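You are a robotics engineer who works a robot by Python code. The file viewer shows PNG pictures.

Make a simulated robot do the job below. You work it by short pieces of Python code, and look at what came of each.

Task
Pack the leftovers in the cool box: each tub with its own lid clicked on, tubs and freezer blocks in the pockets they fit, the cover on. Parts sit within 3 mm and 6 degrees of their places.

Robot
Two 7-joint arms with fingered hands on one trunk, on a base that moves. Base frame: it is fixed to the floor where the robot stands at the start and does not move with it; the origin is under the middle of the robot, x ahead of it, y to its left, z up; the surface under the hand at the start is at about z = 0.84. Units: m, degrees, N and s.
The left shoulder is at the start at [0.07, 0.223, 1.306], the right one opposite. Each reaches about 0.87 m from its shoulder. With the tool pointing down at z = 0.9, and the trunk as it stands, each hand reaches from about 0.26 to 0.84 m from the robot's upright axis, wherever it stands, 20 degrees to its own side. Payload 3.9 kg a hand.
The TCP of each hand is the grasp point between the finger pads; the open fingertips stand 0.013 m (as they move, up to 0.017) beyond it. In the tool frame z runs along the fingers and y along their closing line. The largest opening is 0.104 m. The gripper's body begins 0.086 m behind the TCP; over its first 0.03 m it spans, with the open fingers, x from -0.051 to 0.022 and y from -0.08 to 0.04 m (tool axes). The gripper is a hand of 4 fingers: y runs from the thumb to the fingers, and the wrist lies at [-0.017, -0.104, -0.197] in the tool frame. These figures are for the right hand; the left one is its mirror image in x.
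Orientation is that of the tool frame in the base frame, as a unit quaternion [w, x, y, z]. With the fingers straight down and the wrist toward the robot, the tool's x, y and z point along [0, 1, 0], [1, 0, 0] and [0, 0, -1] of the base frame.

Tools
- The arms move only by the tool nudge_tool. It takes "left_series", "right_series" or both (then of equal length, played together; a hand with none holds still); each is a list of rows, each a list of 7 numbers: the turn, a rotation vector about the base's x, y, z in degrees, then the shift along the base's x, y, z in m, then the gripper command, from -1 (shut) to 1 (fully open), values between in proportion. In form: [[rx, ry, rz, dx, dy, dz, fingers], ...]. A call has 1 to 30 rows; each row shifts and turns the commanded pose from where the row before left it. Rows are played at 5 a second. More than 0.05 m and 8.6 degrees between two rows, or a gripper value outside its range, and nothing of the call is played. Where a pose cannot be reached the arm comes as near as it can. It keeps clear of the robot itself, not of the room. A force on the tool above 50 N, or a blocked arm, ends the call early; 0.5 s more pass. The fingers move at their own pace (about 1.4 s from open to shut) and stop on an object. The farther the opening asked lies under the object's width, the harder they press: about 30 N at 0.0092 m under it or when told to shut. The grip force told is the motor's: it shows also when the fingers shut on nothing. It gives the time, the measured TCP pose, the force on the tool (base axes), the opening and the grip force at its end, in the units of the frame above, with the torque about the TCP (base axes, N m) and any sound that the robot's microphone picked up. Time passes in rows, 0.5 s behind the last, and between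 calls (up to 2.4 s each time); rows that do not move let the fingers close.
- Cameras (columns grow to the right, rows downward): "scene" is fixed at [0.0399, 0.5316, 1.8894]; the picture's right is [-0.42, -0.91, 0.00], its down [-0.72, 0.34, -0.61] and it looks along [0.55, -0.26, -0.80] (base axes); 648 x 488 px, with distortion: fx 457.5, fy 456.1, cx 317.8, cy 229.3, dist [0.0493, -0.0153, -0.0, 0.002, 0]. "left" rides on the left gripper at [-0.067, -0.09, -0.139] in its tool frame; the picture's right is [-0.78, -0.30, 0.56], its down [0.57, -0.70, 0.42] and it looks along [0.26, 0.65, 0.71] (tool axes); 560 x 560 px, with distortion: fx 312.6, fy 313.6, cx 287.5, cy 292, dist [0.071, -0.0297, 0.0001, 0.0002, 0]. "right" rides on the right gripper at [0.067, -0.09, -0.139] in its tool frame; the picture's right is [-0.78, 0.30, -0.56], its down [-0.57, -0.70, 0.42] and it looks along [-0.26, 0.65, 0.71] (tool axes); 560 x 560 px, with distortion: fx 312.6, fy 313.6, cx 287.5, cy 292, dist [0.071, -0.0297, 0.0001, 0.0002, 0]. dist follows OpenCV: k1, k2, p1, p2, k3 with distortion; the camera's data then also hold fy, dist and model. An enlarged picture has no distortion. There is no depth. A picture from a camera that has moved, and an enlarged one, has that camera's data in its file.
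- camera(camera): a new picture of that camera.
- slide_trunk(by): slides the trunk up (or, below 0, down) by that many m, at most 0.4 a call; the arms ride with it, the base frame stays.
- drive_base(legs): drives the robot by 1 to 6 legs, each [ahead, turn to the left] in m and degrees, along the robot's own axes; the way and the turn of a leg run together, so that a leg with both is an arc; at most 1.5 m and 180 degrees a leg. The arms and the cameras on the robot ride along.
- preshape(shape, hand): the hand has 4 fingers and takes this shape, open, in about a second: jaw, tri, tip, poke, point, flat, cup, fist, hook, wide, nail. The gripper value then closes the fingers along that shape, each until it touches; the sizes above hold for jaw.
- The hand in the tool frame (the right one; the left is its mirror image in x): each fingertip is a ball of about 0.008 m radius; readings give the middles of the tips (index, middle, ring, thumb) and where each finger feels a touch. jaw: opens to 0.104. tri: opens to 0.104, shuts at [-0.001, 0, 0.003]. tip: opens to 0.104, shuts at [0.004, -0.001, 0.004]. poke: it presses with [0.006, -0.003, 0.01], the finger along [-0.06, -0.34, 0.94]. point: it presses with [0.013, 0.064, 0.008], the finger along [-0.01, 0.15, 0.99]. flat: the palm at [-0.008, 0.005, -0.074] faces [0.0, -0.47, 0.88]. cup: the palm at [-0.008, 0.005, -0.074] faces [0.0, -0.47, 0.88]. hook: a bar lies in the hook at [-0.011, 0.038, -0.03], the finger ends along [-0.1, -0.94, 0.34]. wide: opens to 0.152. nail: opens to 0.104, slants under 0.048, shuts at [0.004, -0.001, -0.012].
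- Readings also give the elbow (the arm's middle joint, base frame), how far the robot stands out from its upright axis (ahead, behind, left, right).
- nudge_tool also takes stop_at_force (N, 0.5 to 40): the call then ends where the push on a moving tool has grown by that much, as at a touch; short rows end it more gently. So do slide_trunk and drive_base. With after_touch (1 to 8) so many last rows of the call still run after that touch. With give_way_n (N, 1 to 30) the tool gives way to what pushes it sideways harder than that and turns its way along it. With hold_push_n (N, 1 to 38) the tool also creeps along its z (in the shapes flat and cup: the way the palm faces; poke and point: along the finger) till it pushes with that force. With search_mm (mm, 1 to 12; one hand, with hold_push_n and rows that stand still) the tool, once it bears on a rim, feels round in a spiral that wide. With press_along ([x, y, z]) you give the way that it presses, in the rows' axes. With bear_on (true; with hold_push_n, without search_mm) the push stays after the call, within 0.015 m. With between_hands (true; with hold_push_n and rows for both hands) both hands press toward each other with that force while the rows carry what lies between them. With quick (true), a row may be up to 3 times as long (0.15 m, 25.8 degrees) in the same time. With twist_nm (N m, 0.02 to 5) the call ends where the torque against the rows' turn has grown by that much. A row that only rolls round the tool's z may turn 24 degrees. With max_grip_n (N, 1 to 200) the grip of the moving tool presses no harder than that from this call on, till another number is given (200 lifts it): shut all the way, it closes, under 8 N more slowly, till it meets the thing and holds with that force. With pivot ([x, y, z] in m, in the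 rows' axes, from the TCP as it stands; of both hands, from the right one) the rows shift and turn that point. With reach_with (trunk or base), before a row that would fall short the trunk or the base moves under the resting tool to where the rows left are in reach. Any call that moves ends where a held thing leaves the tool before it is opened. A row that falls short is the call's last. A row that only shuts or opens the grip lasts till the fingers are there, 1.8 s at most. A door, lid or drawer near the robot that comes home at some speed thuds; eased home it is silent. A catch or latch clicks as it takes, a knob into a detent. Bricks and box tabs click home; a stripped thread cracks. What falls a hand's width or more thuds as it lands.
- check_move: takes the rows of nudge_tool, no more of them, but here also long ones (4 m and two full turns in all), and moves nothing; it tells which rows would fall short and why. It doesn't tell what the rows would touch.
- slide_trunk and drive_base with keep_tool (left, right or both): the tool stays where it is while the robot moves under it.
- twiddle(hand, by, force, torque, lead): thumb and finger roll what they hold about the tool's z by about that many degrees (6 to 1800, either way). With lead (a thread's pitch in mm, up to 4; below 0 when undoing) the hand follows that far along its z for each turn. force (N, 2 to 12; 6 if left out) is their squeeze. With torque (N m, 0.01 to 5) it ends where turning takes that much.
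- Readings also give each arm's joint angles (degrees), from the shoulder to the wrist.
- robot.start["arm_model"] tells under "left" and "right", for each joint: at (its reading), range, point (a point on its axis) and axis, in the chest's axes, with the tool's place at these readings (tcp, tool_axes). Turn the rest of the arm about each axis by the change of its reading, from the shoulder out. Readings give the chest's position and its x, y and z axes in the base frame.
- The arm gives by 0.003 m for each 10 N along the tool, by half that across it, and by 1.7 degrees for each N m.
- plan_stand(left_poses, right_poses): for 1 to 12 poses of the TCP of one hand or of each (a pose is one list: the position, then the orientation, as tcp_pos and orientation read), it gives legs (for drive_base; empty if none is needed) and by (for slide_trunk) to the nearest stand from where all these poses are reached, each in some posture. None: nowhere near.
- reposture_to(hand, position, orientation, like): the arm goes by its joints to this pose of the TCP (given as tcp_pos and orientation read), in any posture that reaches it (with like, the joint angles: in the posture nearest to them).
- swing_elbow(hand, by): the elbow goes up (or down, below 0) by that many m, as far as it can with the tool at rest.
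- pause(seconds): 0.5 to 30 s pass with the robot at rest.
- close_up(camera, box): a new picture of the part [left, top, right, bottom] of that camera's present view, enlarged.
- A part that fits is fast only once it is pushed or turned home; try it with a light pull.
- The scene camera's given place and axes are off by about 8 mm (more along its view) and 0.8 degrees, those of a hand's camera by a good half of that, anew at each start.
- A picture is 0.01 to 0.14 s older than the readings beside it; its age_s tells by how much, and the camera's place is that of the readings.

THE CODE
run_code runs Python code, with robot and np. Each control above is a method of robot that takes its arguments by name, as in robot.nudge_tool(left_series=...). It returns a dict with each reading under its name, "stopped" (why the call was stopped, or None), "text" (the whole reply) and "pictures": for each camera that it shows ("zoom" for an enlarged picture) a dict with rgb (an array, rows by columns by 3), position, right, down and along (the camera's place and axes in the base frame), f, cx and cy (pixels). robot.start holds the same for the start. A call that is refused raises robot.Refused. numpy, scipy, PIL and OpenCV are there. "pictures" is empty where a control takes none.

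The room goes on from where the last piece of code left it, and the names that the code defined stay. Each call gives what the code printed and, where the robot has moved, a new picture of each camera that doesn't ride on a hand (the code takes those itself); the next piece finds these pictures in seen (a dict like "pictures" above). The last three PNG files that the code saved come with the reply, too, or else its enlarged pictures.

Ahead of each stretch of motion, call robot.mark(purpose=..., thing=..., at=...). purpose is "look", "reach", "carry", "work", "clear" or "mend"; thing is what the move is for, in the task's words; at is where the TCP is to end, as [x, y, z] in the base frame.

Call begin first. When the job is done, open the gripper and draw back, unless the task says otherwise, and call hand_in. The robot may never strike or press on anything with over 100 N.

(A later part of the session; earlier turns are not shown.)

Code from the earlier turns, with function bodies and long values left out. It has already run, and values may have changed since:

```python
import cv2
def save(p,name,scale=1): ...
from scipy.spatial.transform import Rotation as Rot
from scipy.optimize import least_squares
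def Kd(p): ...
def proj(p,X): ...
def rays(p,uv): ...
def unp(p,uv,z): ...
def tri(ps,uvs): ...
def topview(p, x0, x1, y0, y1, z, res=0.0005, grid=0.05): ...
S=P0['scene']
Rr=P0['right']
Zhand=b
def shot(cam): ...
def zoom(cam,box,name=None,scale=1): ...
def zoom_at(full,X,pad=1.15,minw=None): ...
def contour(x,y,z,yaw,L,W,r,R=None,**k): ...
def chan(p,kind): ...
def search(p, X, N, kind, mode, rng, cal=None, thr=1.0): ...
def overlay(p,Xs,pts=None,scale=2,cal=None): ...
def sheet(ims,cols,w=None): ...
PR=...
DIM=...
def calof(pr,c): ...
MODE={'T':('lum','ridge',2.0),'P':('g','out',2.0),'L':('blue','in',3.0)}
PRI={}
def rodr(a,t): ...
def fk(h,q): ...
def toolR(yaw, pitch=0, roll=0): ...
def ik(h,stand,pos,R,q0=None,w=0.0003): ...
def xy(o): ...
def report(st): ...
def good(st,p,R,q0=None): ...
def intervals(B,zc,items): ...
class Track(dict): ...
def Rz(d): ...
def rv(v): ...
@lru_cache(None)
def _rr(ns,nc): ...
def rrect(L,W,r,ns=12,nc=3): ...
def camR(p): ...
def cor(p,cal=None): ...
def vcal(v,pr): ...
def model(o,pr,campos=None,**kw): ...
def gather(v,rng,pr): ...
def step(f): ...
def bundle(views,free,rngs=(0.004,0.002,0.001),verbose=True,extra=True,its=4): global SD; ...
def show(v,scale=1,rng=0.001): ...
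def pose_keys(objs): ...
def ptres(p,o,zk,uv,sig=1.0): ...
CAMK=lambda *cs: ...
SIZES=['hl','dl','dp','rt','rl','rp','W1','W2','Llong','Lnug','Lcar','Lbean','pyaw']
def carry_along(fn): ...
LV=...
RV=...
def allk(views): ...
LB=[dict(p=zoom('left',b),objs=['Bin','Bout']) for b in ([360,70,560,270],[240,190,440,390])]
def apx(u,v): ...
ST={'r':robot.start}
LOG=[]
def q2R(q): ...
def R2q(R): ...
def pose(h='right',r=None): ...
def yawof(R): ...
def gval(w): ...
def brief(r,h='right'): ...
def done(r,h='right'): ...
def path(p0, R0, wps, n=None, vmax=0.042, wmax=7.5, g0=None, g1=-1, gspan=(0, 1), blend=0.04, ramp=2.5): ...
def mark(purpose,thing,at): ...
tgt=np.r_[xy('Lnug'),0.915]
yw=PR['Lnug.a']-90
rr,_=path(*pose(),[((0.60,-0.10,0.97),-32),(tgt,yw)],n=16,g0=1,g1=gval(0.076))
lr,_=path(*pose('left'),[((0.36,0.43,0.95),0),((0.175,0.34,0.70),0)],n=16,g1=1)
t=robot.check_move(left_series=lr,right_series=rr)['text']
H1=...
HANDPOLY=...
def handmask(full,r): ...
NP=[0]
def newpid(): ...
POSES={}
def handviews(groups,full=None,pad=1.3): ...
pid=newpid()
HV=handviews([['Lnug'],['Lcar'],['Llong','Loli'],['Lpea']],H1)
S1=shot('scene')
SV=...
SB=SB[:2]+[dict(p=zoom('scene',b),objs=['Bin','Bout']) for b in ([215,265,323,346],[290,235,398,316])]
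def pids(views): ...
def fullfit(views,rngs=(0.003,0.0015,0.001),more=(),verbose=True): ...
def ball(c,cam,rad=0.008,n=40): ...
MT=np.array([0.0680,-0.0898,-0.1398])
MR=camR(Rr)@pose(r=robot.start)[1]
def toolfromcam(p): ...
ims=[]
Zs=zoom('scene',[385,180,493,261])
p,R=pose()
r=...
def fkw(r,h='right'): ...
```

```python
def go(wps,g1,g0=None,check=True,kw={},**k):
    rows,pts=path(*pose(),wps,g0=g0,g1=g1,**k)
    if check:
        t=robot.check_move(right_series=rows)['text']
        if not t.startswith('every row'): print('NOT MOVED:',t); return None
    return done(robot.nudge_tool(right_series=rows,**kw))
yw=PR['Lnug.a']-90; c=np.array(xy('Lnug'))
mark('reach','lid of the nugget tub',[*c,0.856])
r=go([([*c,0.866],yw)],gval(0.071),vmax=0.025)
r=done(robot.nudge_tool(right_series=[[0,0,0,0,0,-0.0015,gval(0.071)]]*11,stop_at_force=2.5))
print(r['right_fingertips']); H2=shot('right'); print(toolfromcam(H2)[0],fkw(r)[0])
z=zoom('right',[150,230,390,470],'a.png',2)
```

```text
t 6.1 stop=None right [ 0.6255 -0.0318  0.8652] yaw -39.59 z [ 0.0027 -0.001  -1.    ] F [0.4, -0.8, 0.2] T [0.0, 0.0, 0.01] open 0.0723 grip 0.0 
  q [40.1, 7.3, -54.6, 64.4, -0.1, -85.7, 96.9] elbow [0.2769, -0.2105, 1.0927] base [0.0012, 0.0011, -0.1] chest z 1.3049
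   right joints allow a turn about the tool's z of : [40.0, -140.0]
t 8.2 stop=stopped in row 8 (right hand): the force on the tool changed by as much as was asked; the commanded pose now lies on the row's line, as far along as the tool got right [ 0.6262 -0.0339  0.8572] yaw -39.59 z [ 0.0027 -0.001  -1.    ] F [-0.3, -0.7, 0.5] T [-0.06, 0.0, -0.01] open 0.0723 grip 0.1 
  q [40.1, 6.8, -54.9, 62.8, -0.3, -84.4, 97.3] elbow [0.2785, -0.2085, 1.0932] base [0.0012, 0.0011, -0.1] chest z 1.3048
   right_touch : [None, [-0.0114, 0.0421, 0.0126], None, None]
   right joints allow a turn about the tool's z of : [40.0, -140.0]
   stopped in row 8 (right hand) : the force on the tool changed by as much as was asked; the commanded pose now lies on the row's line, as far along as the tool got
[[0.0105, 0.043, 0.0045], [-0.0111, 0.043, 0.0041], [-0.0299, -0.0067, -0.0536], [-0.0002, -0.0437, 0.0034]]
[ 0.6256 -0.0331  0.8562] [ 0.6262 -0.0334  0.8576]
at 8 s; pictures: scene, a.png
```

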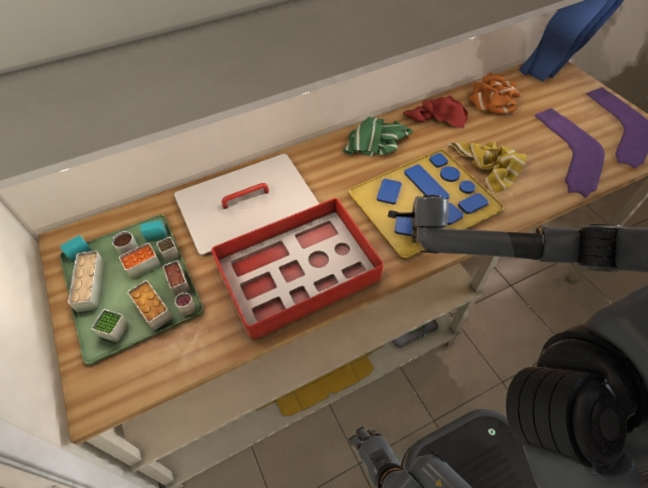

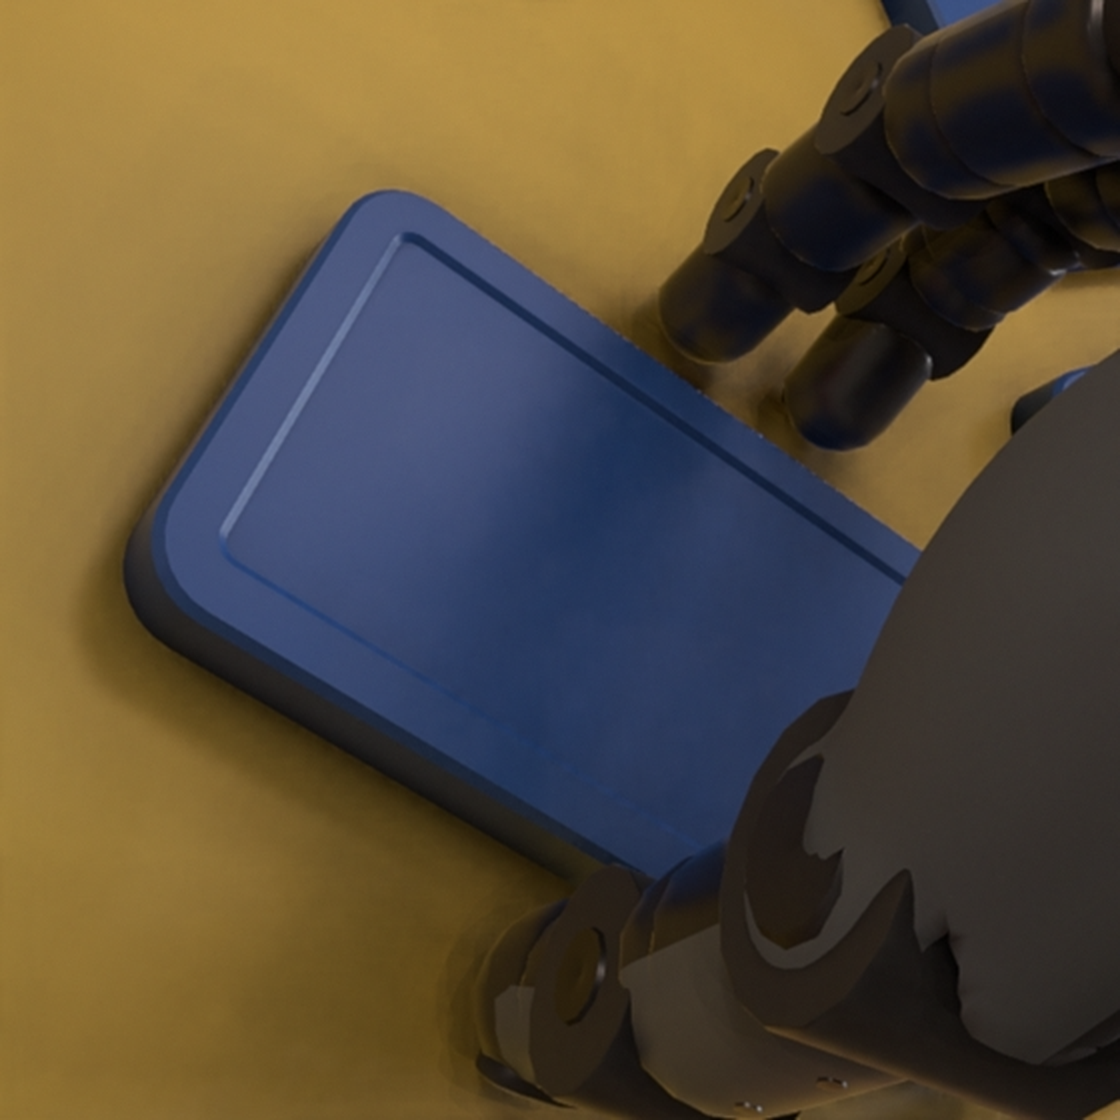

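```python
HV+=handviews([['Lnug'],['Lcar'],['Llong']],H2)
PRI['zl']=(0.854,0.0006)
fullfit(SV+LV+RV+HV+SB+LB,rngs=(0.003,0.0015,0.001),more=['z0'],verbose=False)
print(xy('Lnug'),PR['Lnug.a'])
r=done(robot.nudge_tool(right_series=[[0,0,0,0,0,-0.0008,gval(0.064)],[0,0,0,0,0,0,-1]]))
print(r['right_fingertips'])
z=zoom('right',[150,230,390,470],'a.png',2)
```

```text
hl=0.0097(0.0002) dl=0.0029(0.0001) dp=0.0012(0.0001) rt=0.0056(0.0003) rl=0.0094(0.0003) rp=0.0062(0.0003) W1=0.0533(0.0002) W2=0.0403(0.0002) Llong=0.1505(0.0004) Lnug=0.1104(0.0004) Lcar=0.0824(0.0003) Lbean=0.0755(0.0003) pyaw=91.7414(0.1483) scene0=0.0070(0.0011) scene1=0.0084(0.0019) scene2=-0.0157(0.0021) scene3=-0.0023(0.0034) scene4=0.0096(0.0018) scene5=-0.0052(0.0035) right0=-0.0066(0.0019) right1=0.0103(0.0015) right2=-0.0041(0.0021) right3=-0.0030(0.0014) right4=-0.0002(0.0014) right5=0.0065(0.0014) zl=0.8543(0.0006) zp=0.8615(0.0009) zt=0.8935(0.0030) Lb=0.0584(0.0003) Wb=0.0305(0.0003) Li=0.3596(0.0009) Wi=0.2439(0.0007) tw=0.0058(0.0003) zr=0.9182(0.0010) z0=0.8474(0.0010)
v1_ [-0.05 -0.01 -0.01] [ 0.1 -0.1 -0.3]
v2_ [0.02 0.01 0.04] [0.  0.1 0.5]
v3_ [ 0.02  0.   -0.03] [-0.1  0.  -0.1]
[0.6247118284775041, -0.03345165635126268] 50.60056386947781
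t 9.3 stop=None right [ 0.6265 -0.0335  0.8571] yaw -39.59 z [ 0.  0. -1.] F [0.6, -0.2, 1.9] T [0.05, 0.01, 0.01] open 0.0491 grip 30.4 
  q [40.1, 6.8, -54.8, 62.7, -0.2, -84.3, 97.3] elbow [0.2767, -0.2088, 1.0931] base [0.0012, 0.0011, -0.1] chest z 1.3049
   right_touch : [[0.0101, 0.0308, 0.004], [-0.0112, 0.0307, 0.0046], None, [0.0, -0.029, 0.0035]]
   right joints allow a turn about the tool's z of : [40.0, -140.0]
[[0.0098, 0.0346, 0.0041], [-0.0111, 0.0352, 0.0035], [-0.0306, -0.0062, -0.061], [0.0007, -0.0337, 0.0029]]
at 9 s; pictures: scene, a.png
```

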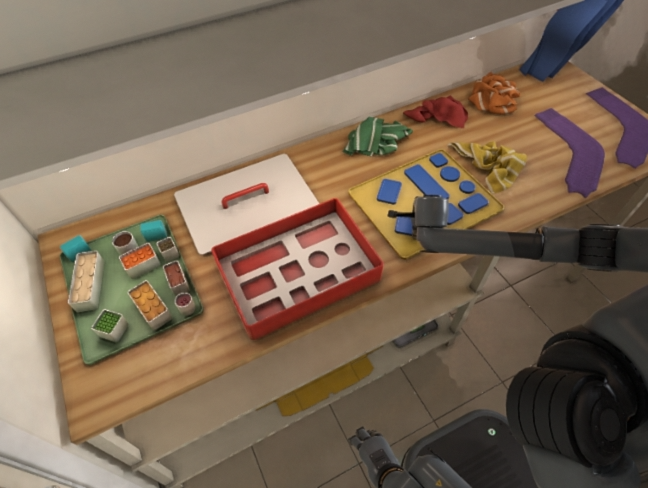

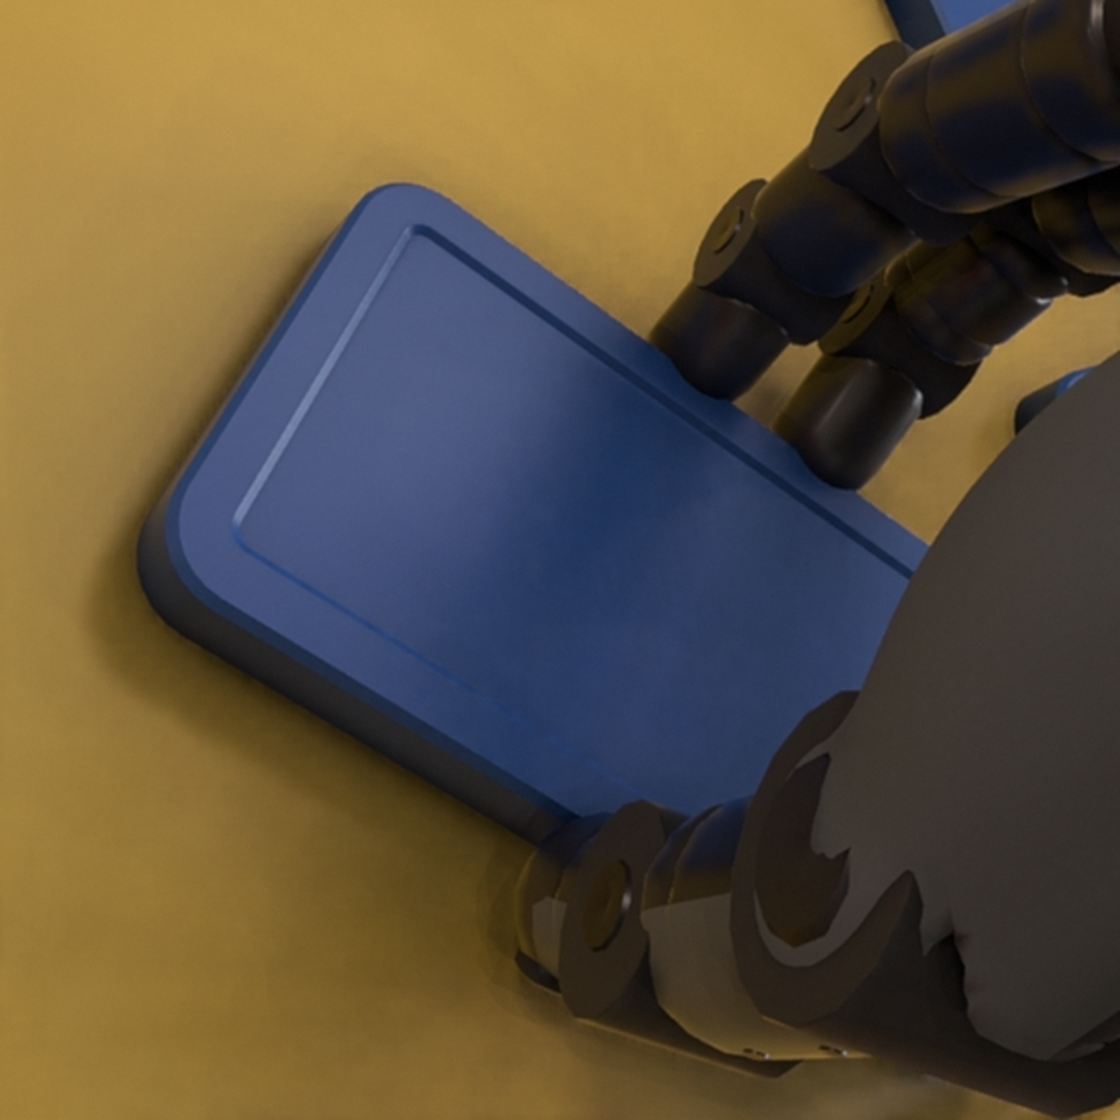

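```python
def unp_tool(pz,uv,xplane):
    q=cor(pz); p,R=toolfromcam(pz); o=R.T@(q['position']-p); v=rays(q,uv)@R; t=(xplane-o[0])/v[:,0]; return o+v*t[:,None]
f=lambda *a:(np.array(a)-.5)/2
print('index DIP centre, rim pts',unp_tool(z,f((730,232),(755,180),(700,287),(695,255),(765,200)),0.020))
print('index PIP',unp_tool(z,f((851,103),(885,42),(812,160),(822,175)),0.021))
print('middle DIP',unp_tool(z,f((855,306),(822,345)),-0.001))
print('middle DIP far side',unp_tool(z,f((925,416),(975,375)),-0.021))
print('thumb IP',unp_tool(z,f((606,903),(575,1015),(640,802)),0.010))
print('thumb MP',unp_tool(z,f((795,870),(790,1010),(835,695)),0.012))
KEY2=[('Lnug',-39,.857),('Tnug',104,.9),('Pnug',2,.9),('Llong',-86,.857),('Tlong',74,.9),('Plong',2,.9),('Lcar',46,.857),('Lcar',-44,.857),('Tcar',8,.9),('Tcar',98,.9),('Pcar',92,.9),('Pcar',2,.9),
('Lpea',7,.857),('Tpea',47,.9),('Ppea',92,.9),('Ppea',2,.9),('Lrnd',-40,.857),('Trnd',40,.9),('Prnd',45,.9),('Prnd',-45,.9),('Lrs',-30,.857),('Trs',50,.9),('Prs',45,.9),('Prs',-30,.9),('Lbean',3,.857),('Lbean',-87,.857),('Tbean',1,.9),('Tbean',91,.9),('Pbean',92,.9),('Pbean',2,.9),('Loli',-88,.857),('Toli',6,.9),('Poli',92,.9),('Poli',2,.9),('K1',-10,.89),('K2',18,.89),('Pb1',2,.89),('Pb2',2,.89),('C',2,.89)]
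print(' '*24+'-0123456789');intervals((0.18,0.35),1.305,[(o,y,zz,0.985 if o[0] in 'PC' else zz+0.06) for o,y,zz in KEY2])
```

```text
index DIP centre, rim pts [[ 0.02    0.0368 -0.0162]
 [ 0.02    0.0453 -0.0176]
 [ 0.02    0.0289 -0.0137]
 [ 0.02    0.038  -0.0083]
 [ 0.02    0.038  -0.0226]]
index PIP [[ 0.021   0.0424 -0.0378]
 [ 0.021   0.0509 -0.0411]
 [ 0.021   0.0361 -0.0332]
 [ 0.021   0.0309 -0.0367]]
middle DIP [[-0.001   0.0431 -0.0131]
 [-0.001   0.0392 -0.0079]]
middle DIP far side [[-0.021   0.0432 -0.0047]
 [-0.021   0.046  -0.0136]]
thumb IP [[ 0.01   -0.0419 -0.02  ]
 [ 0.01   -0.0513 -0.0209]
 [ 0.01   -0.0326 -0.0202]]
thumb MP [[ 0.012  -0.0446 -0.0492]
 [ 0.012  -0.0544 -0.0523]
 [ 0.012  -0.0307 -0.0489]]
                        -0123456789
Lnug              -39.0 #######....
Tnug              104.0 ...########
Pnug                2.0 #####......
Llong             -86.0 ###########
Tlong              74.0 .......####
Plong               2.0 #######....
Lcar               46.0 ##########.
Lcar              -44.0 ###########
Tcar                8.0 ....#######
Tcar               98.0 .....######
Pcar               92.0 ######.....
Pcar                2.0 #######....
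Lpea                7.0 ##########.
Tpea               47.0 ....#######
Ppea               92.0 #####.....#
Ppea                2.0 #####......
Lrnd              -40.0 #########..
Trnd               40.0 ......#####
Prnd               45.0 ###........
Prnd              -45.0 ######.....
Lrs               -30.0 #########..
Trs                50.0 ##########.
Prs                45.0 ###........
Prs               -30.0 ####.......
Lbean               3.0 ########...
Lbean             -87.0 ###########
Tbean               1.0 ..#########
Tbean              91.0 ..#########
Pbean              92.0 ####.......
Pbean               2.0 ######.....
Loli              -88.0 ...####....
Toli                6.0 ...########
Poli               92.0 ###........
Poli                2.0 ####.......
K1                -10.0 .....######
K2                 18.0 .........##
Pb1                 2.0 ##.........
Pb2                 2.0 #..........
C                   2.0 ..#########
at 9 s; pictures: none, as the robot has not moved
```

```python
mark('carry','lid of the nugget tub',[*xy('Tnug'),0.899])
p,R=pose()
r=go([(p+[0,0,0.05],R),((0.565,-0.15,0.98),0)],-1,vmax=0.035)
print(r['right_fingertips'])
z=zoom('right',[150,230,390,470],'a.png',2)
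S2=shot('scene'); save(sheet([topview(cor(S2),-0.1,0.55,-0.4,0.4,zz,0.001,0.05) for zz in (0.15,0.25)],2),'b.png')
```

```text
t 11.8 stop=None right [ 0.5637 -0.1513  0.9804] yaw 0.32 z [-0.0043  0.0042 -1.    ] F [-0.8, 0.6, -0.2] T [0.01, 0.05, 0.01] open 0.0472 grip 29.9 
  q [23.2, 43.0, -40.9, 115.8, 18.5, -77.4, 55.3] elbow [0.204, -0.3945, 1.1087] base [0.0012, 0.0011, -0.1] chest z 1.305
   right_touch : [[0.0099, 0.0298, 0.0035], [-0.0113, 0.0301, 0.004], None, [-0.0007, -0.0294, 0.0029]]
   right joints allow a turn about the tool's z of : [60.0, -230.0]
[[0.0098, 0.0346, 0.0041], [-0.0111, 0.0352, 0.0035], [-0.0298, -0.0042, -0.064], [-0.001, -0.0335, 0.0035]]
at 12 s; pictures: scene, a.png, b.png
```

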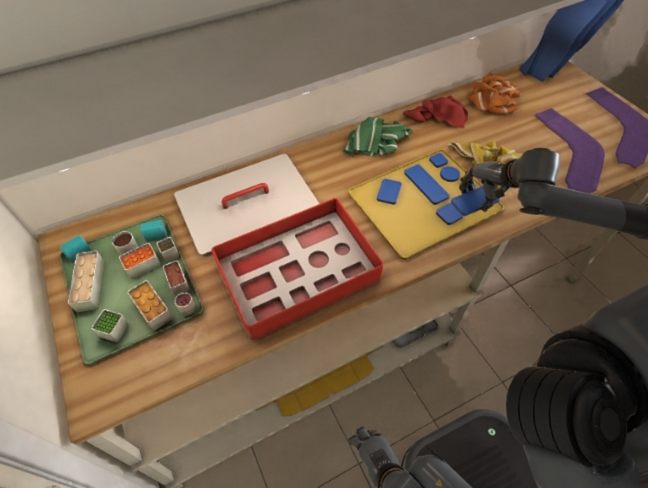

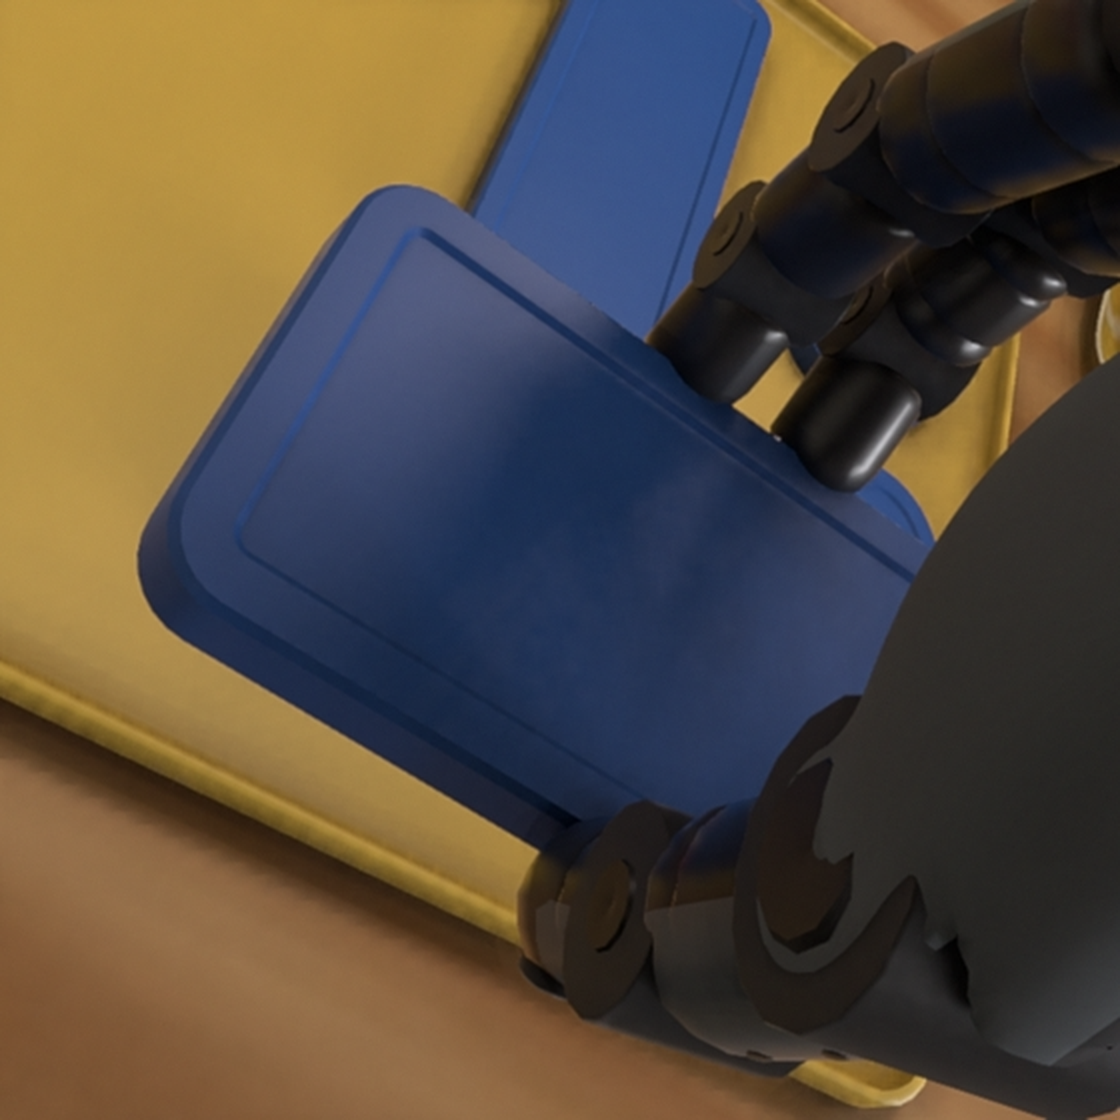

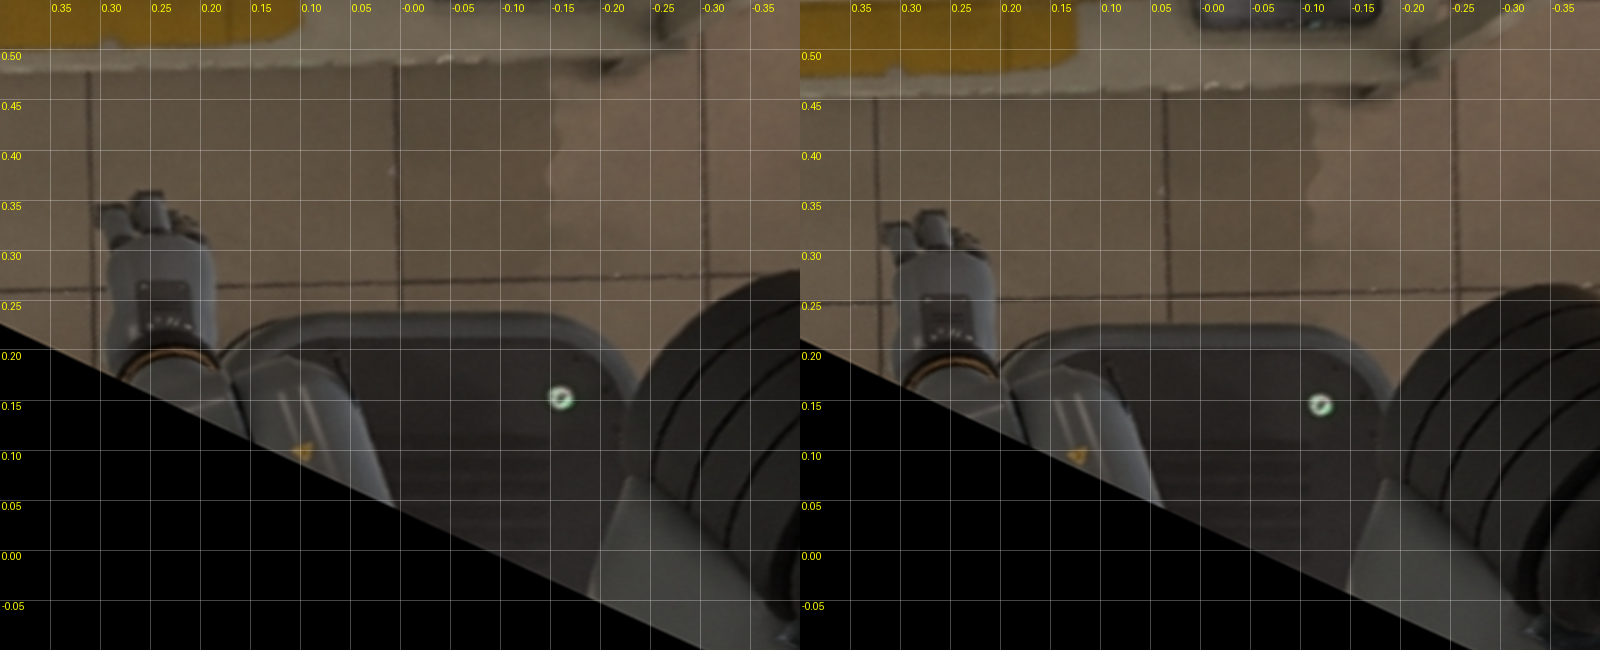

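```python
HELD={'n':'nug','along':False}
def heldcontour(pr,n=None,dz=0,grow=0):
    # in the tool frame; long axis along tool x unless gripped along its length
    n=n or HELD['n']; Ln,Wn=DIM[n]; L_,W_=pr[Ln]+2*pr['dl']+grow,pr[Wn]+2*pr['dl']+grow
    Rh=rv(np.array([pr['H.rx'],pr['H.ry'],0]))@Rz(pr['H.a'])
    return contour(pr['H.x'],pr['H.y'],pr['H.z']+dz,0,L_,W_,None if n in('rnd','rs') else pr['rl'],R=Rh,ns=16)+(Rh,)
def heldreset(n,along=False):
    HELD.update(n=n,along=along); PR.update({'H.x':0,'H.y':0.0004,'H.z':0.002,'H.a':90. if along else 0.,'H.rx':0.,'H.ry':0.})
heldreset('nug')
_hm=handmask
def handmask(full,r):
    mk=_hm(full,r)
    if HELD['n']:
        p,R=toolfromcam(full); M=mk.M
        X=np.concatenate([heldcontour(PR,dz=d,grow=0.005)[0] for d in (0,0.011)]+([heldcontour(PR,dz=0.053,grow=-0.001)[0]] if HELD.get('tub') else []))
        cv2.fillConvexPoly(M,cv2.convexHull(proj(cor(full),p+X@R.T).astype(np.int32)),1)
    return mk
HV+=handviews([['Lcar'],['Llong','Loli']])
def simlegs(s,legs):
    x,y,h=s
    for a,t in legs:
        ch=a if abs(t)<1e-6 else a*np.sin(np.radians(t)/2)/(np.radians(t)/2)
        x+=ch*np.cos(np.radians(h+t/2));y+=ch*np.sin(np.radians(h+t/2));h+=t
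    return np.array([x,y,h])
s=least_squares(lambda v:simlegs((0,0,0),[[0.06,v[0]],[v[1],0],[0.07,32-v[0]]])[:2]-[0.18,0.35],[71,0.28]).x
legs=[[0.06,float(s[0])],[float(s[1]),0],[0.07,float(32-s[0])]];print(legs)
r=done(robot.drive_base(legs=legs)); print(r['left_tcp_pos'],r['stands out'])
H3=shot('right'); save(H3,'a.png',2)
```

```text
[[0.06, 70.88658563563658], [0.2790730205401249, 0], [0.07, -38.88658563563658]]
t 18.9 stop=None right [0.7223 0.5305 0.9811] yaw 33.13 z [ 0.0001  0.0045 -1.    ] F [-1.2, 0.2, -0.3] T [-0.01, 0.0, 0.02] open 0.0469 grip 29.8 
  q [23.0, 43.0, -40.8, 115.9, 18.2, -77.3, 55.3] elbow [0.5524, 0.1305, 1.1084] base [0.166, 0.3482, 32.9] chest z 1.3044
   right_touch : [[0.01, 0.0307, 0.0042], [-0.0108, 0.0295, 0.0038], None, [-0.0001, -0.0286, 0.0029]]
[0.1299, 0.7297, 0.6985] [0.633, 0.237, 0.399, 0.473]
at 19 s; pictures: scene, a.png
```

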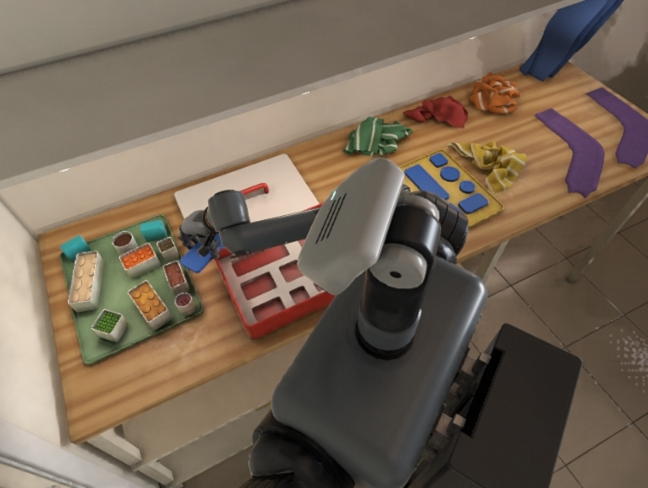

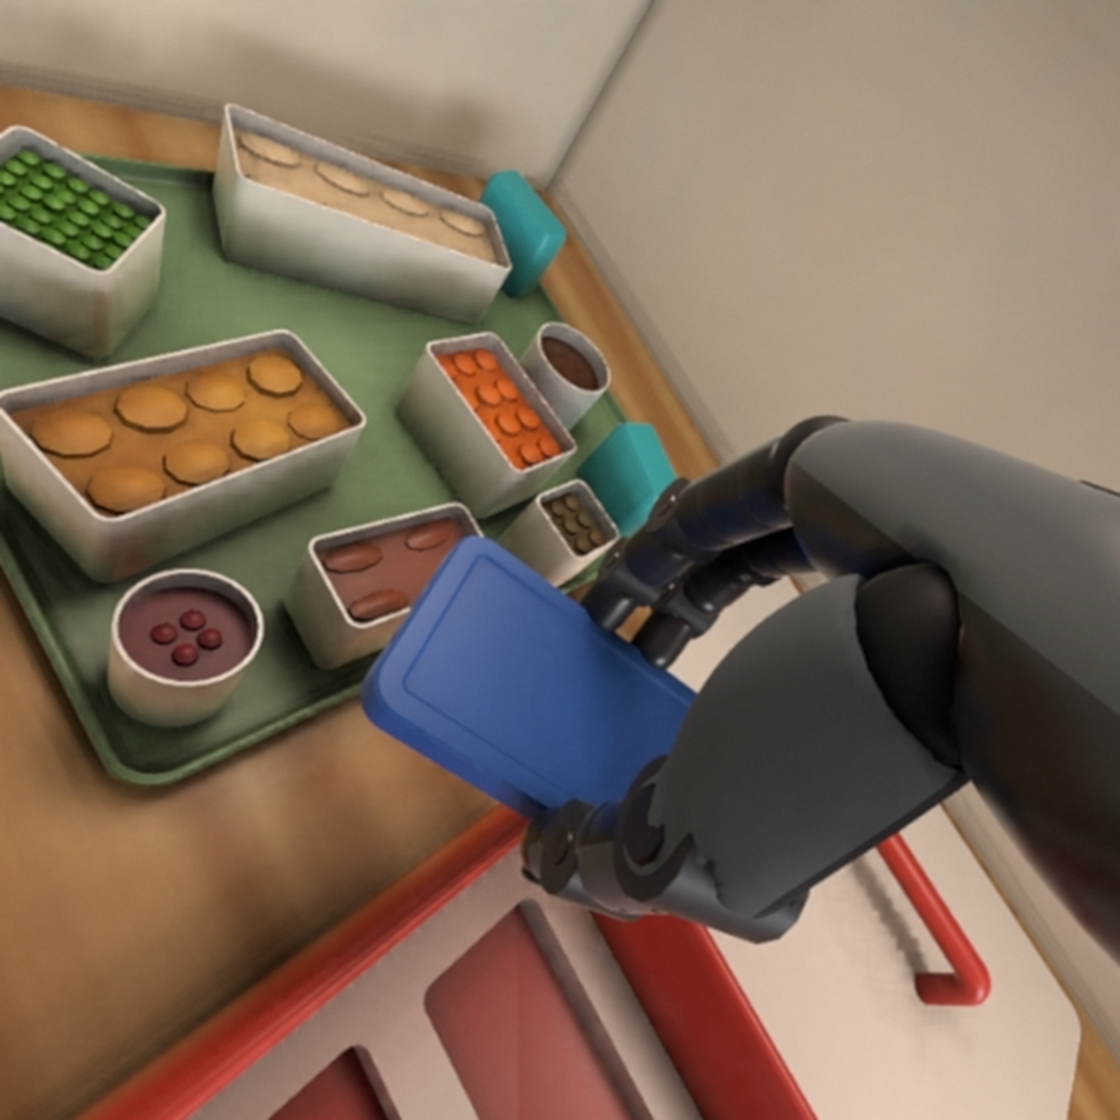

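```python
new=handviews([['Tnug'],['Trs'],['Tbean'],['Tcar','Trnd'],['Toli'],['Tlong'],['Tpea'],['Plong','Pcar','Bin']],H3); HV+=new
bundle(new,CAMK(new[0]['pid'])[:0]+['zt'],rngs=(0.004,),verbose=False)
fullfit(SV+LV+RV+HV+SB+LB,rngs=(0.005,0.003,0.0015,0.001),more=['z0'])
save(sheet([show(v) for v in new],3),'a.png')
_model=model
def model(o,pr,campos=None,**kw):
    if o!='H': return _model(o,pr,campos,**kw)
    p,R=HELD['pose']; X,N,Rh=heldcontour(pr)
    if campos is not None:
        near=((R.T@(campos-p)-X)*N).sum(1)>0
        X=X+np.outer(np.where(near,pr['hl']-0.0003,0.0005),Rh[:,2])
    return p+X@R.T,N@R.T
MODE['H']=('blue','in',1.5)
def fitheld(full=None,name=None,tilt=True):
    full=full or shot('right'); HELD['pose']=toolfromcam(full); X=model('H',PR)[0]; u=proj(cor(full),X)
    z=zoom_at(full,X[u[:,0]<400],1.25); 
    a,b=z['position'],full['position']
    v=dict(p=z,objs=['H'],mask=_hm(full,ST['r']))
    PRI.update({'H.z':(0.002,0.0006),'H.rx':(0,0.008),'H.ry':(0,0.008),'H.y':(0.0004,0.002)})
    if HELD['n'] in('rnd','rs'): PRI['H.a']=(0,0.01)
    else: PRI.pop('H.a',None)
    bundle([v],['H.x','H.y','H.z','H.a']+(['H.rx','H.ry'] if tilt else []),rngs=(0.004,0.002,0.001),extra=False)
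    print(' '.join('%s=%.4f(%.4f)'%(k,PR[k],SD[k]) for k in SD))
    if name: save(show(v,2),name)
    return v
vh=fitheld(H3,'b.png')
for r_,f_ in [(b,a) for a,b in POSES.values()]:
    p,R=pose(r=r_); print(R.T@(f_['position']-p),np.degrees(Rot.from_matrix((camR(f_)@R).T@MR).as_rotvec()),(toolfromcam(f_)[0]-fkw(r_)[0])*1000)
```

```text
scene Tlong:60/0.03 Tnug:60/0.03 Tcar:60/0.05 Tpea:60/0.07 Trnd:60/0.04 Trs:60/0.07 Tbean:60/0.05 Toli:60/0.04 Llong:59/0.05 Lnug:48/0.09 Lcar:48/0.14 Lpea:60/0.08 Lbean:60/0.11 Lrs:56/0.22 Lrnd:56/0.26 Loli:58/0.25 Plong:59/0.03 Pnug:60/0.06 Prnd:60/0.08 Prs:60/0.04 Pb1:60/0.03 Pb2:60/0.03 Pbean:47/0.03 Pcar:60/0.05 Ppea:60/0.09 Poli:59/0.09 Bin:19/0.03 Bout:18/0.10 Bin:33/0.06 Bout:37/0.05 Bin:16/0.11 Bout:16/0.07 Bin:29/0.02 Bout:25/0.14
left Pnug:60/0.05 Prnd:60/0.11 Prs:60/0.05 Plong:47/0.04 Pcar:49/0.03 Ppea:60/0.03 Pbean:36/0.03 Poli:36/0.04 Pb1:40/0.03 Lcar:42/0.19 Bin:42/0.05 Bout:42/0.18 Bin:33/0.13 Bout:38/0.09
v1_ Lrnd:57/0.10 Loli:50/0.10 Lrs:56/0.06 Llong:60/0.05 Lcar:33/0.10 Lbean:58/0.15 Lpea:26/0.15
v2_ Lnug:27/0.10 Lcar:48/0.07 Llong:30/0.03 Loli:55/0.07 Lpea:25/0.08
v3_ Lnug:30/0.13 Lcar:48/0.07 Llong:32/0.15
v4_ Lcar:59/0.05 Llong:35/0.11
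v5_ Tnug:58/0.07 Trs:60/0.05 Tbean:38/0.04 Tcar:60/0.03 Trnd:60/0.04 Toli:58/0.04 Tlong:60/0.07 Tpea:43/0.06 Plong:28/0.04 Pcar:12/0.03 Bin:15/0.16
hl=0.0097(0.0002) dl=0.0030(0.0001) dp=0.0012(0.0000) rt=0.0055(0.0003) rl=0.0094(0.0003) rp=0.0063(0.0002) W1=0.0532(0.0001) W2=0.0402(0.0001) Llong=0.1504(0.0002) Lnug=0.1103(0.0002) Lcar=0.0823(0.0002) Lbean=0.0753(0.0002) pyaw=91.5525(0.0703) scene0=0.0065(0.0009) scene1=0.0073(0.0012) scene2=-0.0187(0.0009) scene3=-0.0060(0.0016) scene4=0.0096(0.0013) scene5=-0.0055(0.0013) right0=-0.0041(0.0011) right1=0.0078(0.0009) right2=-0.0070(0.0010) right3=-0.0053(0.0007) right4=-0.0015(0.0007) right5=0.0056(0.0006) zl=0.8543(0.0006) zp=0.8615(0.0009) zt=0.8957(0.0009) Lb=0.0584(0.0002) Wb=0.0304(0.0002) Li=0.3600(0.0005) Wi=0.2442(0.0005) tw=0.0058(0.0003) zr=0.9181(0.0010) z0=0.8474(0.0010)
v1_ [-0.07  0.01 -0.01] [ 0.  -0.2 -0.4]
v2_ [0.01 0.02 0.05] [-0.   0.1  0.5]
v3_ [ 0.02  0.01 -0.03] [-0.1 -0.  -0.2]
v4_ [ 0.02 -0.01 -0.01] [0.2 0.1 0.1]
v5_ [ 0.02 -0.02 -0.01] [-0.2  0.1  0. ]
right H:33/0.11
H.x=0.0015(0.0002) H.y=0.0007(0.0005) H.z=0.0018(0.0005) H.a=0.8099(0.6285) H.rx=-0.0019(0.0075) H.ry=0.0018(0.0077)
[ 0.068  -0.0898 -0.1398] [0. 0. 0.] [ 0.6924  0.4267 -0.306 ]
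[ 0.0692 -0.0899 -0.1414] [ 0.0427 -0.0484  0.0931] [-0.811   1.178  -0.5824]
[ 0.069  -0.0906 -0.1386] [ 0.1025 -0.3326 -0.0115] [-0.6177  0.309  -1.4304]
[ 0.0697 -0.0899 -0.1391] [-0.0231  0.0051  0.0349] [-0.5333  0.6977 -0.3139]
[ 0.0689 -0.0887 -0.1393] [ 0.0698 -0.0881 -0.09  ] [2.1408 1.1161 0.678 ]
at 19 s; pictures: a.png, b.png
```

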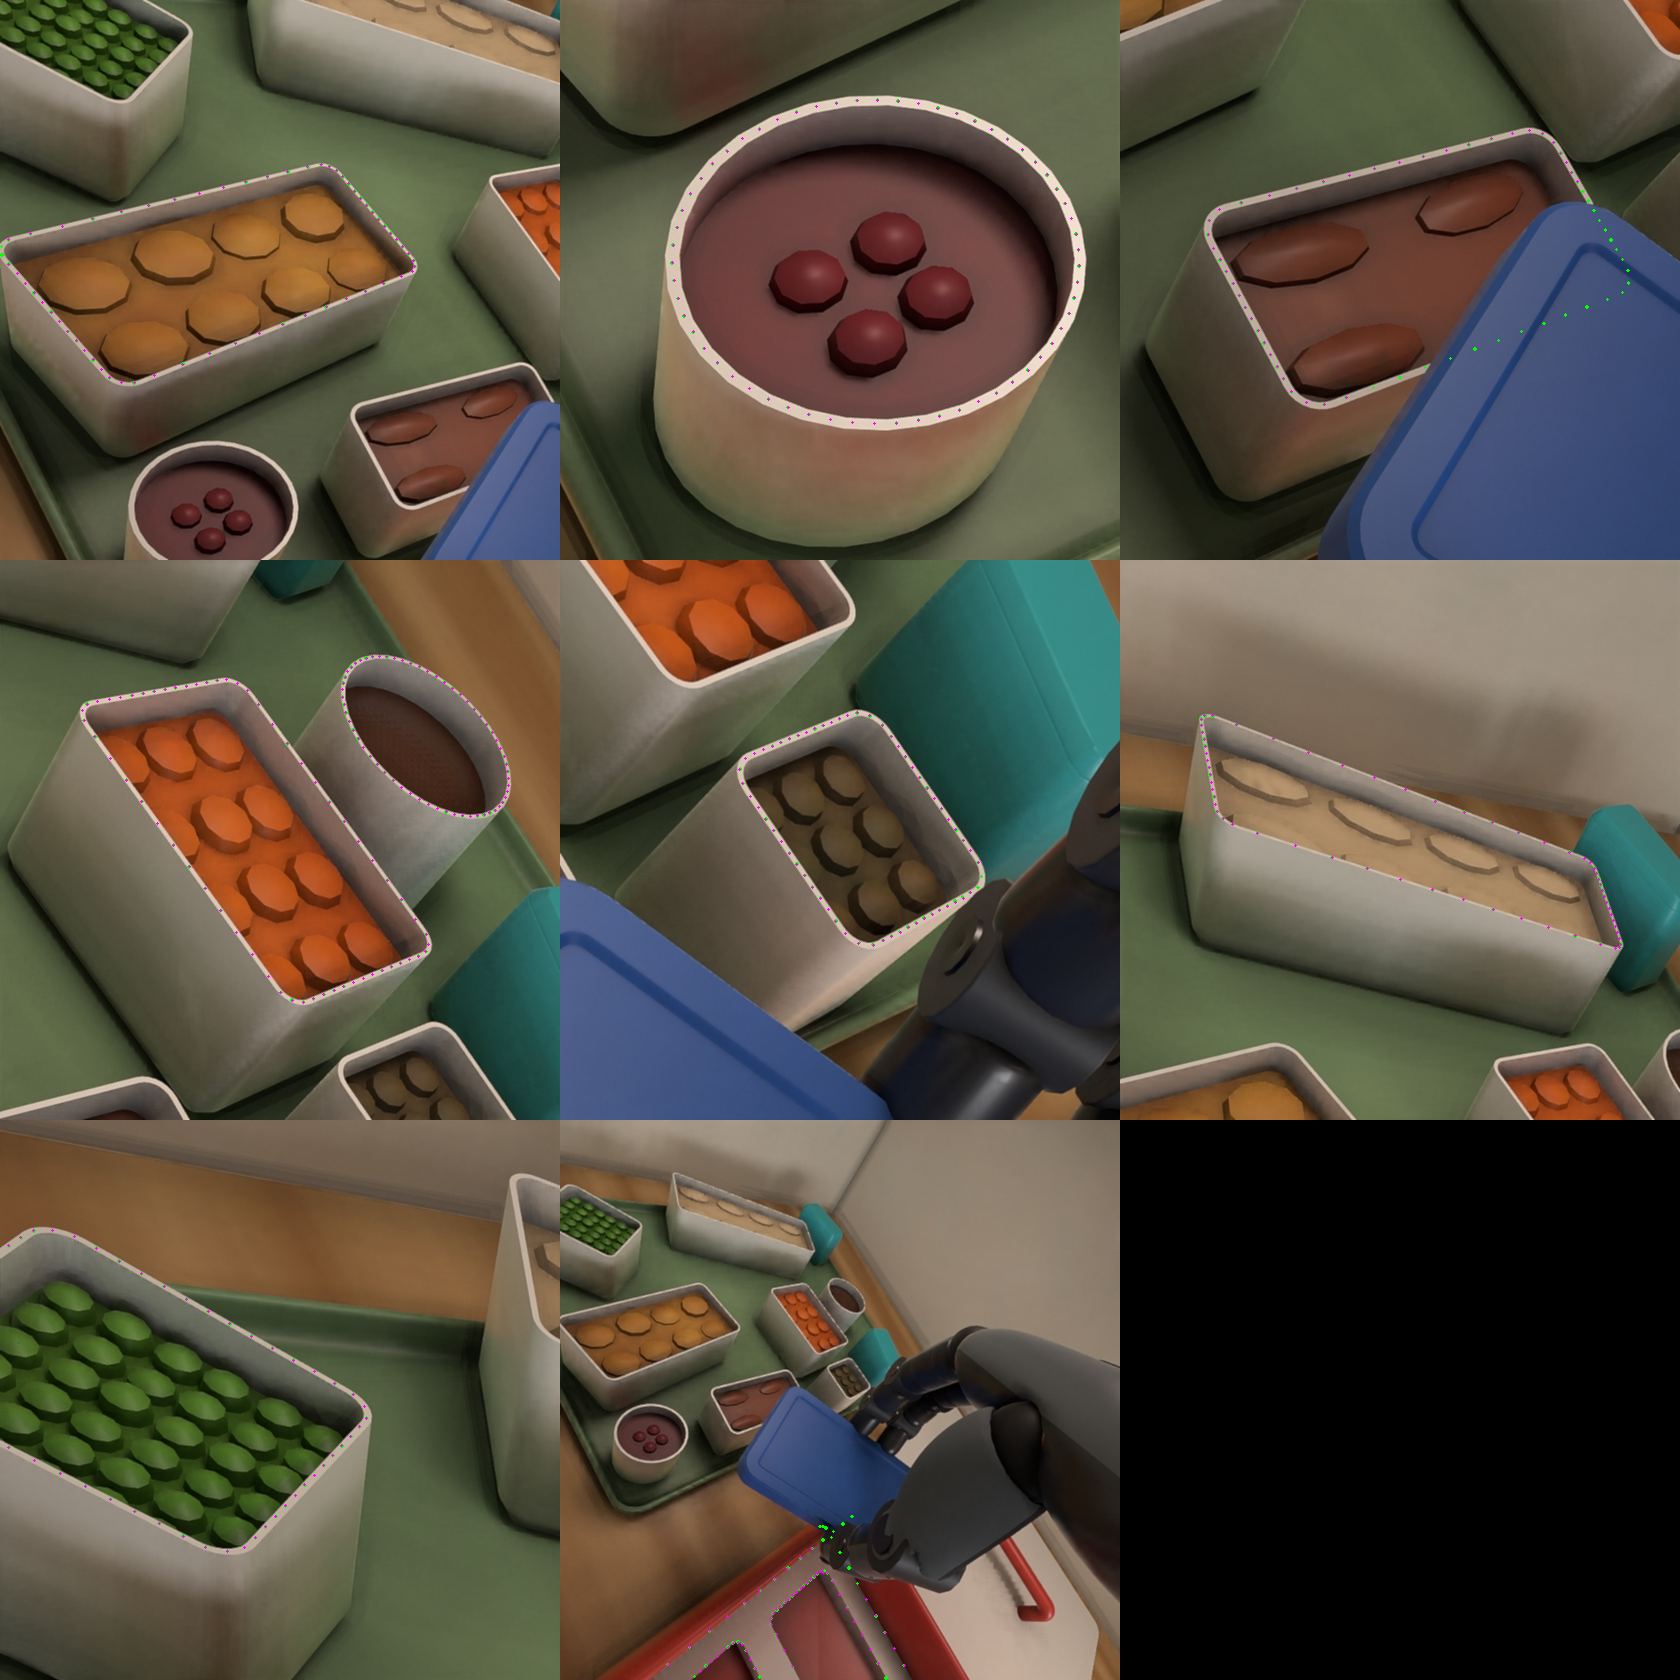

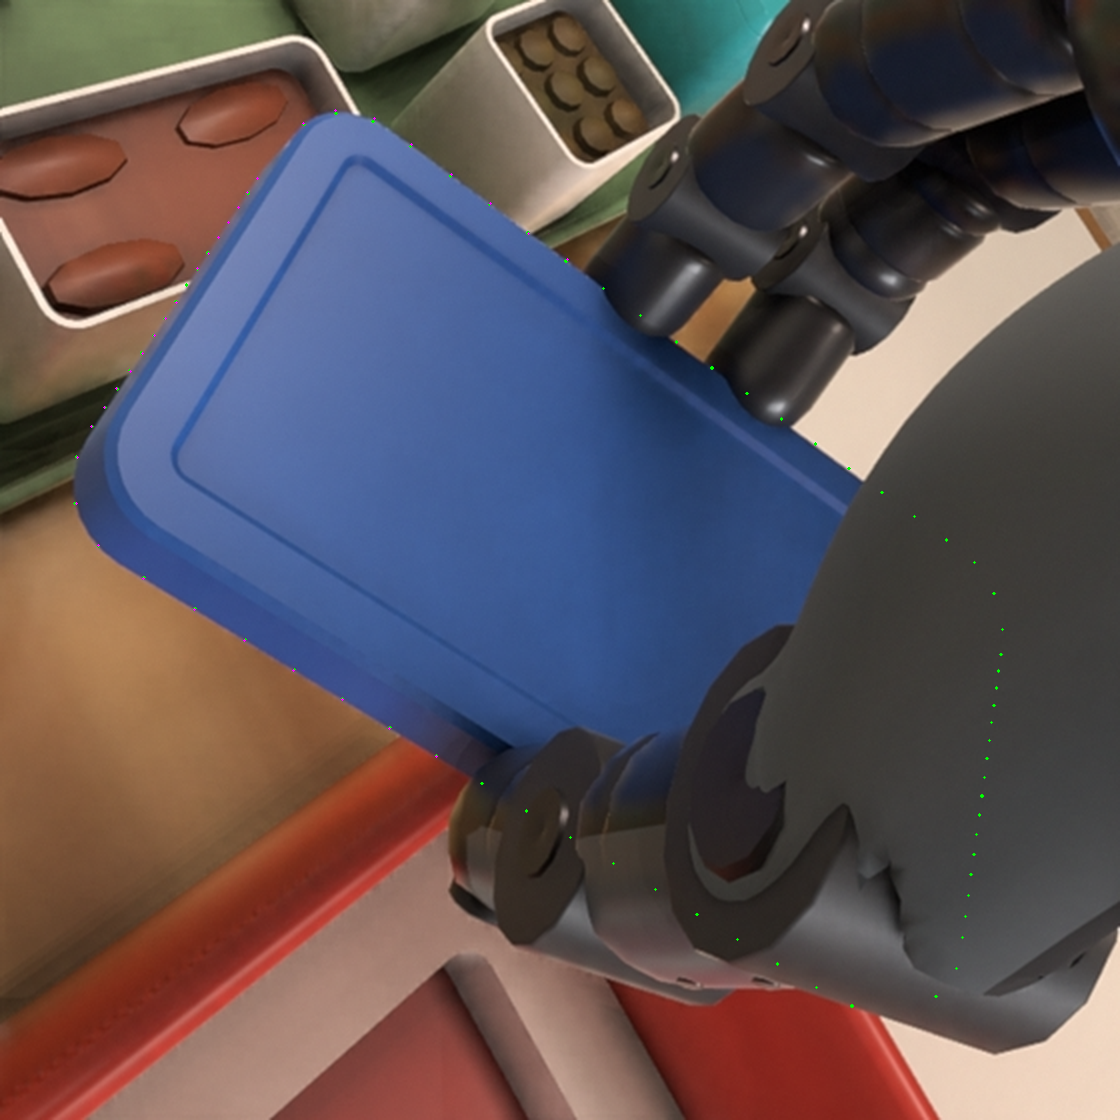

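```python
MT=np.array([0.0690,-0.0898,-0.1396]); MR=MR@rv(np.radians([-0.04,0.09,0.0]))
_pose=pose
def pose(h='right',r=None):
    if r is None and h=='right': return toolfromcam(shot('right'))
    return _pose(h,r)
vh=fitheld(H3)
def near_yaw(y,ref,period): return y+period*np.round((ref-y)/period)
def aim(o,ref,z):
    n=o[1:]; a=PR['pyaw'] if o[0]=='P' else PR[o+'.a']
    yaw=ref if n in('rnd','rs') else near_yaw(a-90+PR['H.a'],ref,90 if n in('pea','oli') else 180)
    R=toolR(yaw); return np.r_[xy(o),z]-R@[PR['H.x'],PR['H.y'],0],yaw
p,yw=aim('Tnug',104,0.94); hov=p+toolR(yw)@[-0.007,0.003,0]; print(hov,yw)
r=go([(hov,yw)],-1)
H4=shot('right'); save(H4,'a.png',2)
```

```text
right H:33/0.11
H.x=0.0023(0.0002) H.y=0.0005(0.0005) H.z=0.0018(0.0005) H.a=0.7901(0.6233) H.rx=-0.0016(0.0074) H.ry=0.0016(0.0076)
[0.709  0.7056 0.94  ] 105.21321217535126
t 22.0 stop=None right [0.7078 0.7049 0.9381] yaw 105.17 z [-0.0003  0.002  -1.    ] F [-0.2, 1.2, 0.7] T [0.01, -0.02, -0.01] open 0.0469 grip 29.7 
  q [53.9, 25.6, -51.4, 70.1, 75.7, -57.6, -32.5] elbow [0.6009, 0.2914, 1.1679] base [0.166, 0.3482, 32.9] chest z 1.3044
   right_touch : [[0.0097, 0.0318, 0.0039], [-0.011, 0.0303, 0.0042], None, [0.0002, -0.029, 0.0034]]
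   right joints allow a turn about the tool's z of : [140.0, -30.0]
at 22 s; pictures: scene, a.png
```

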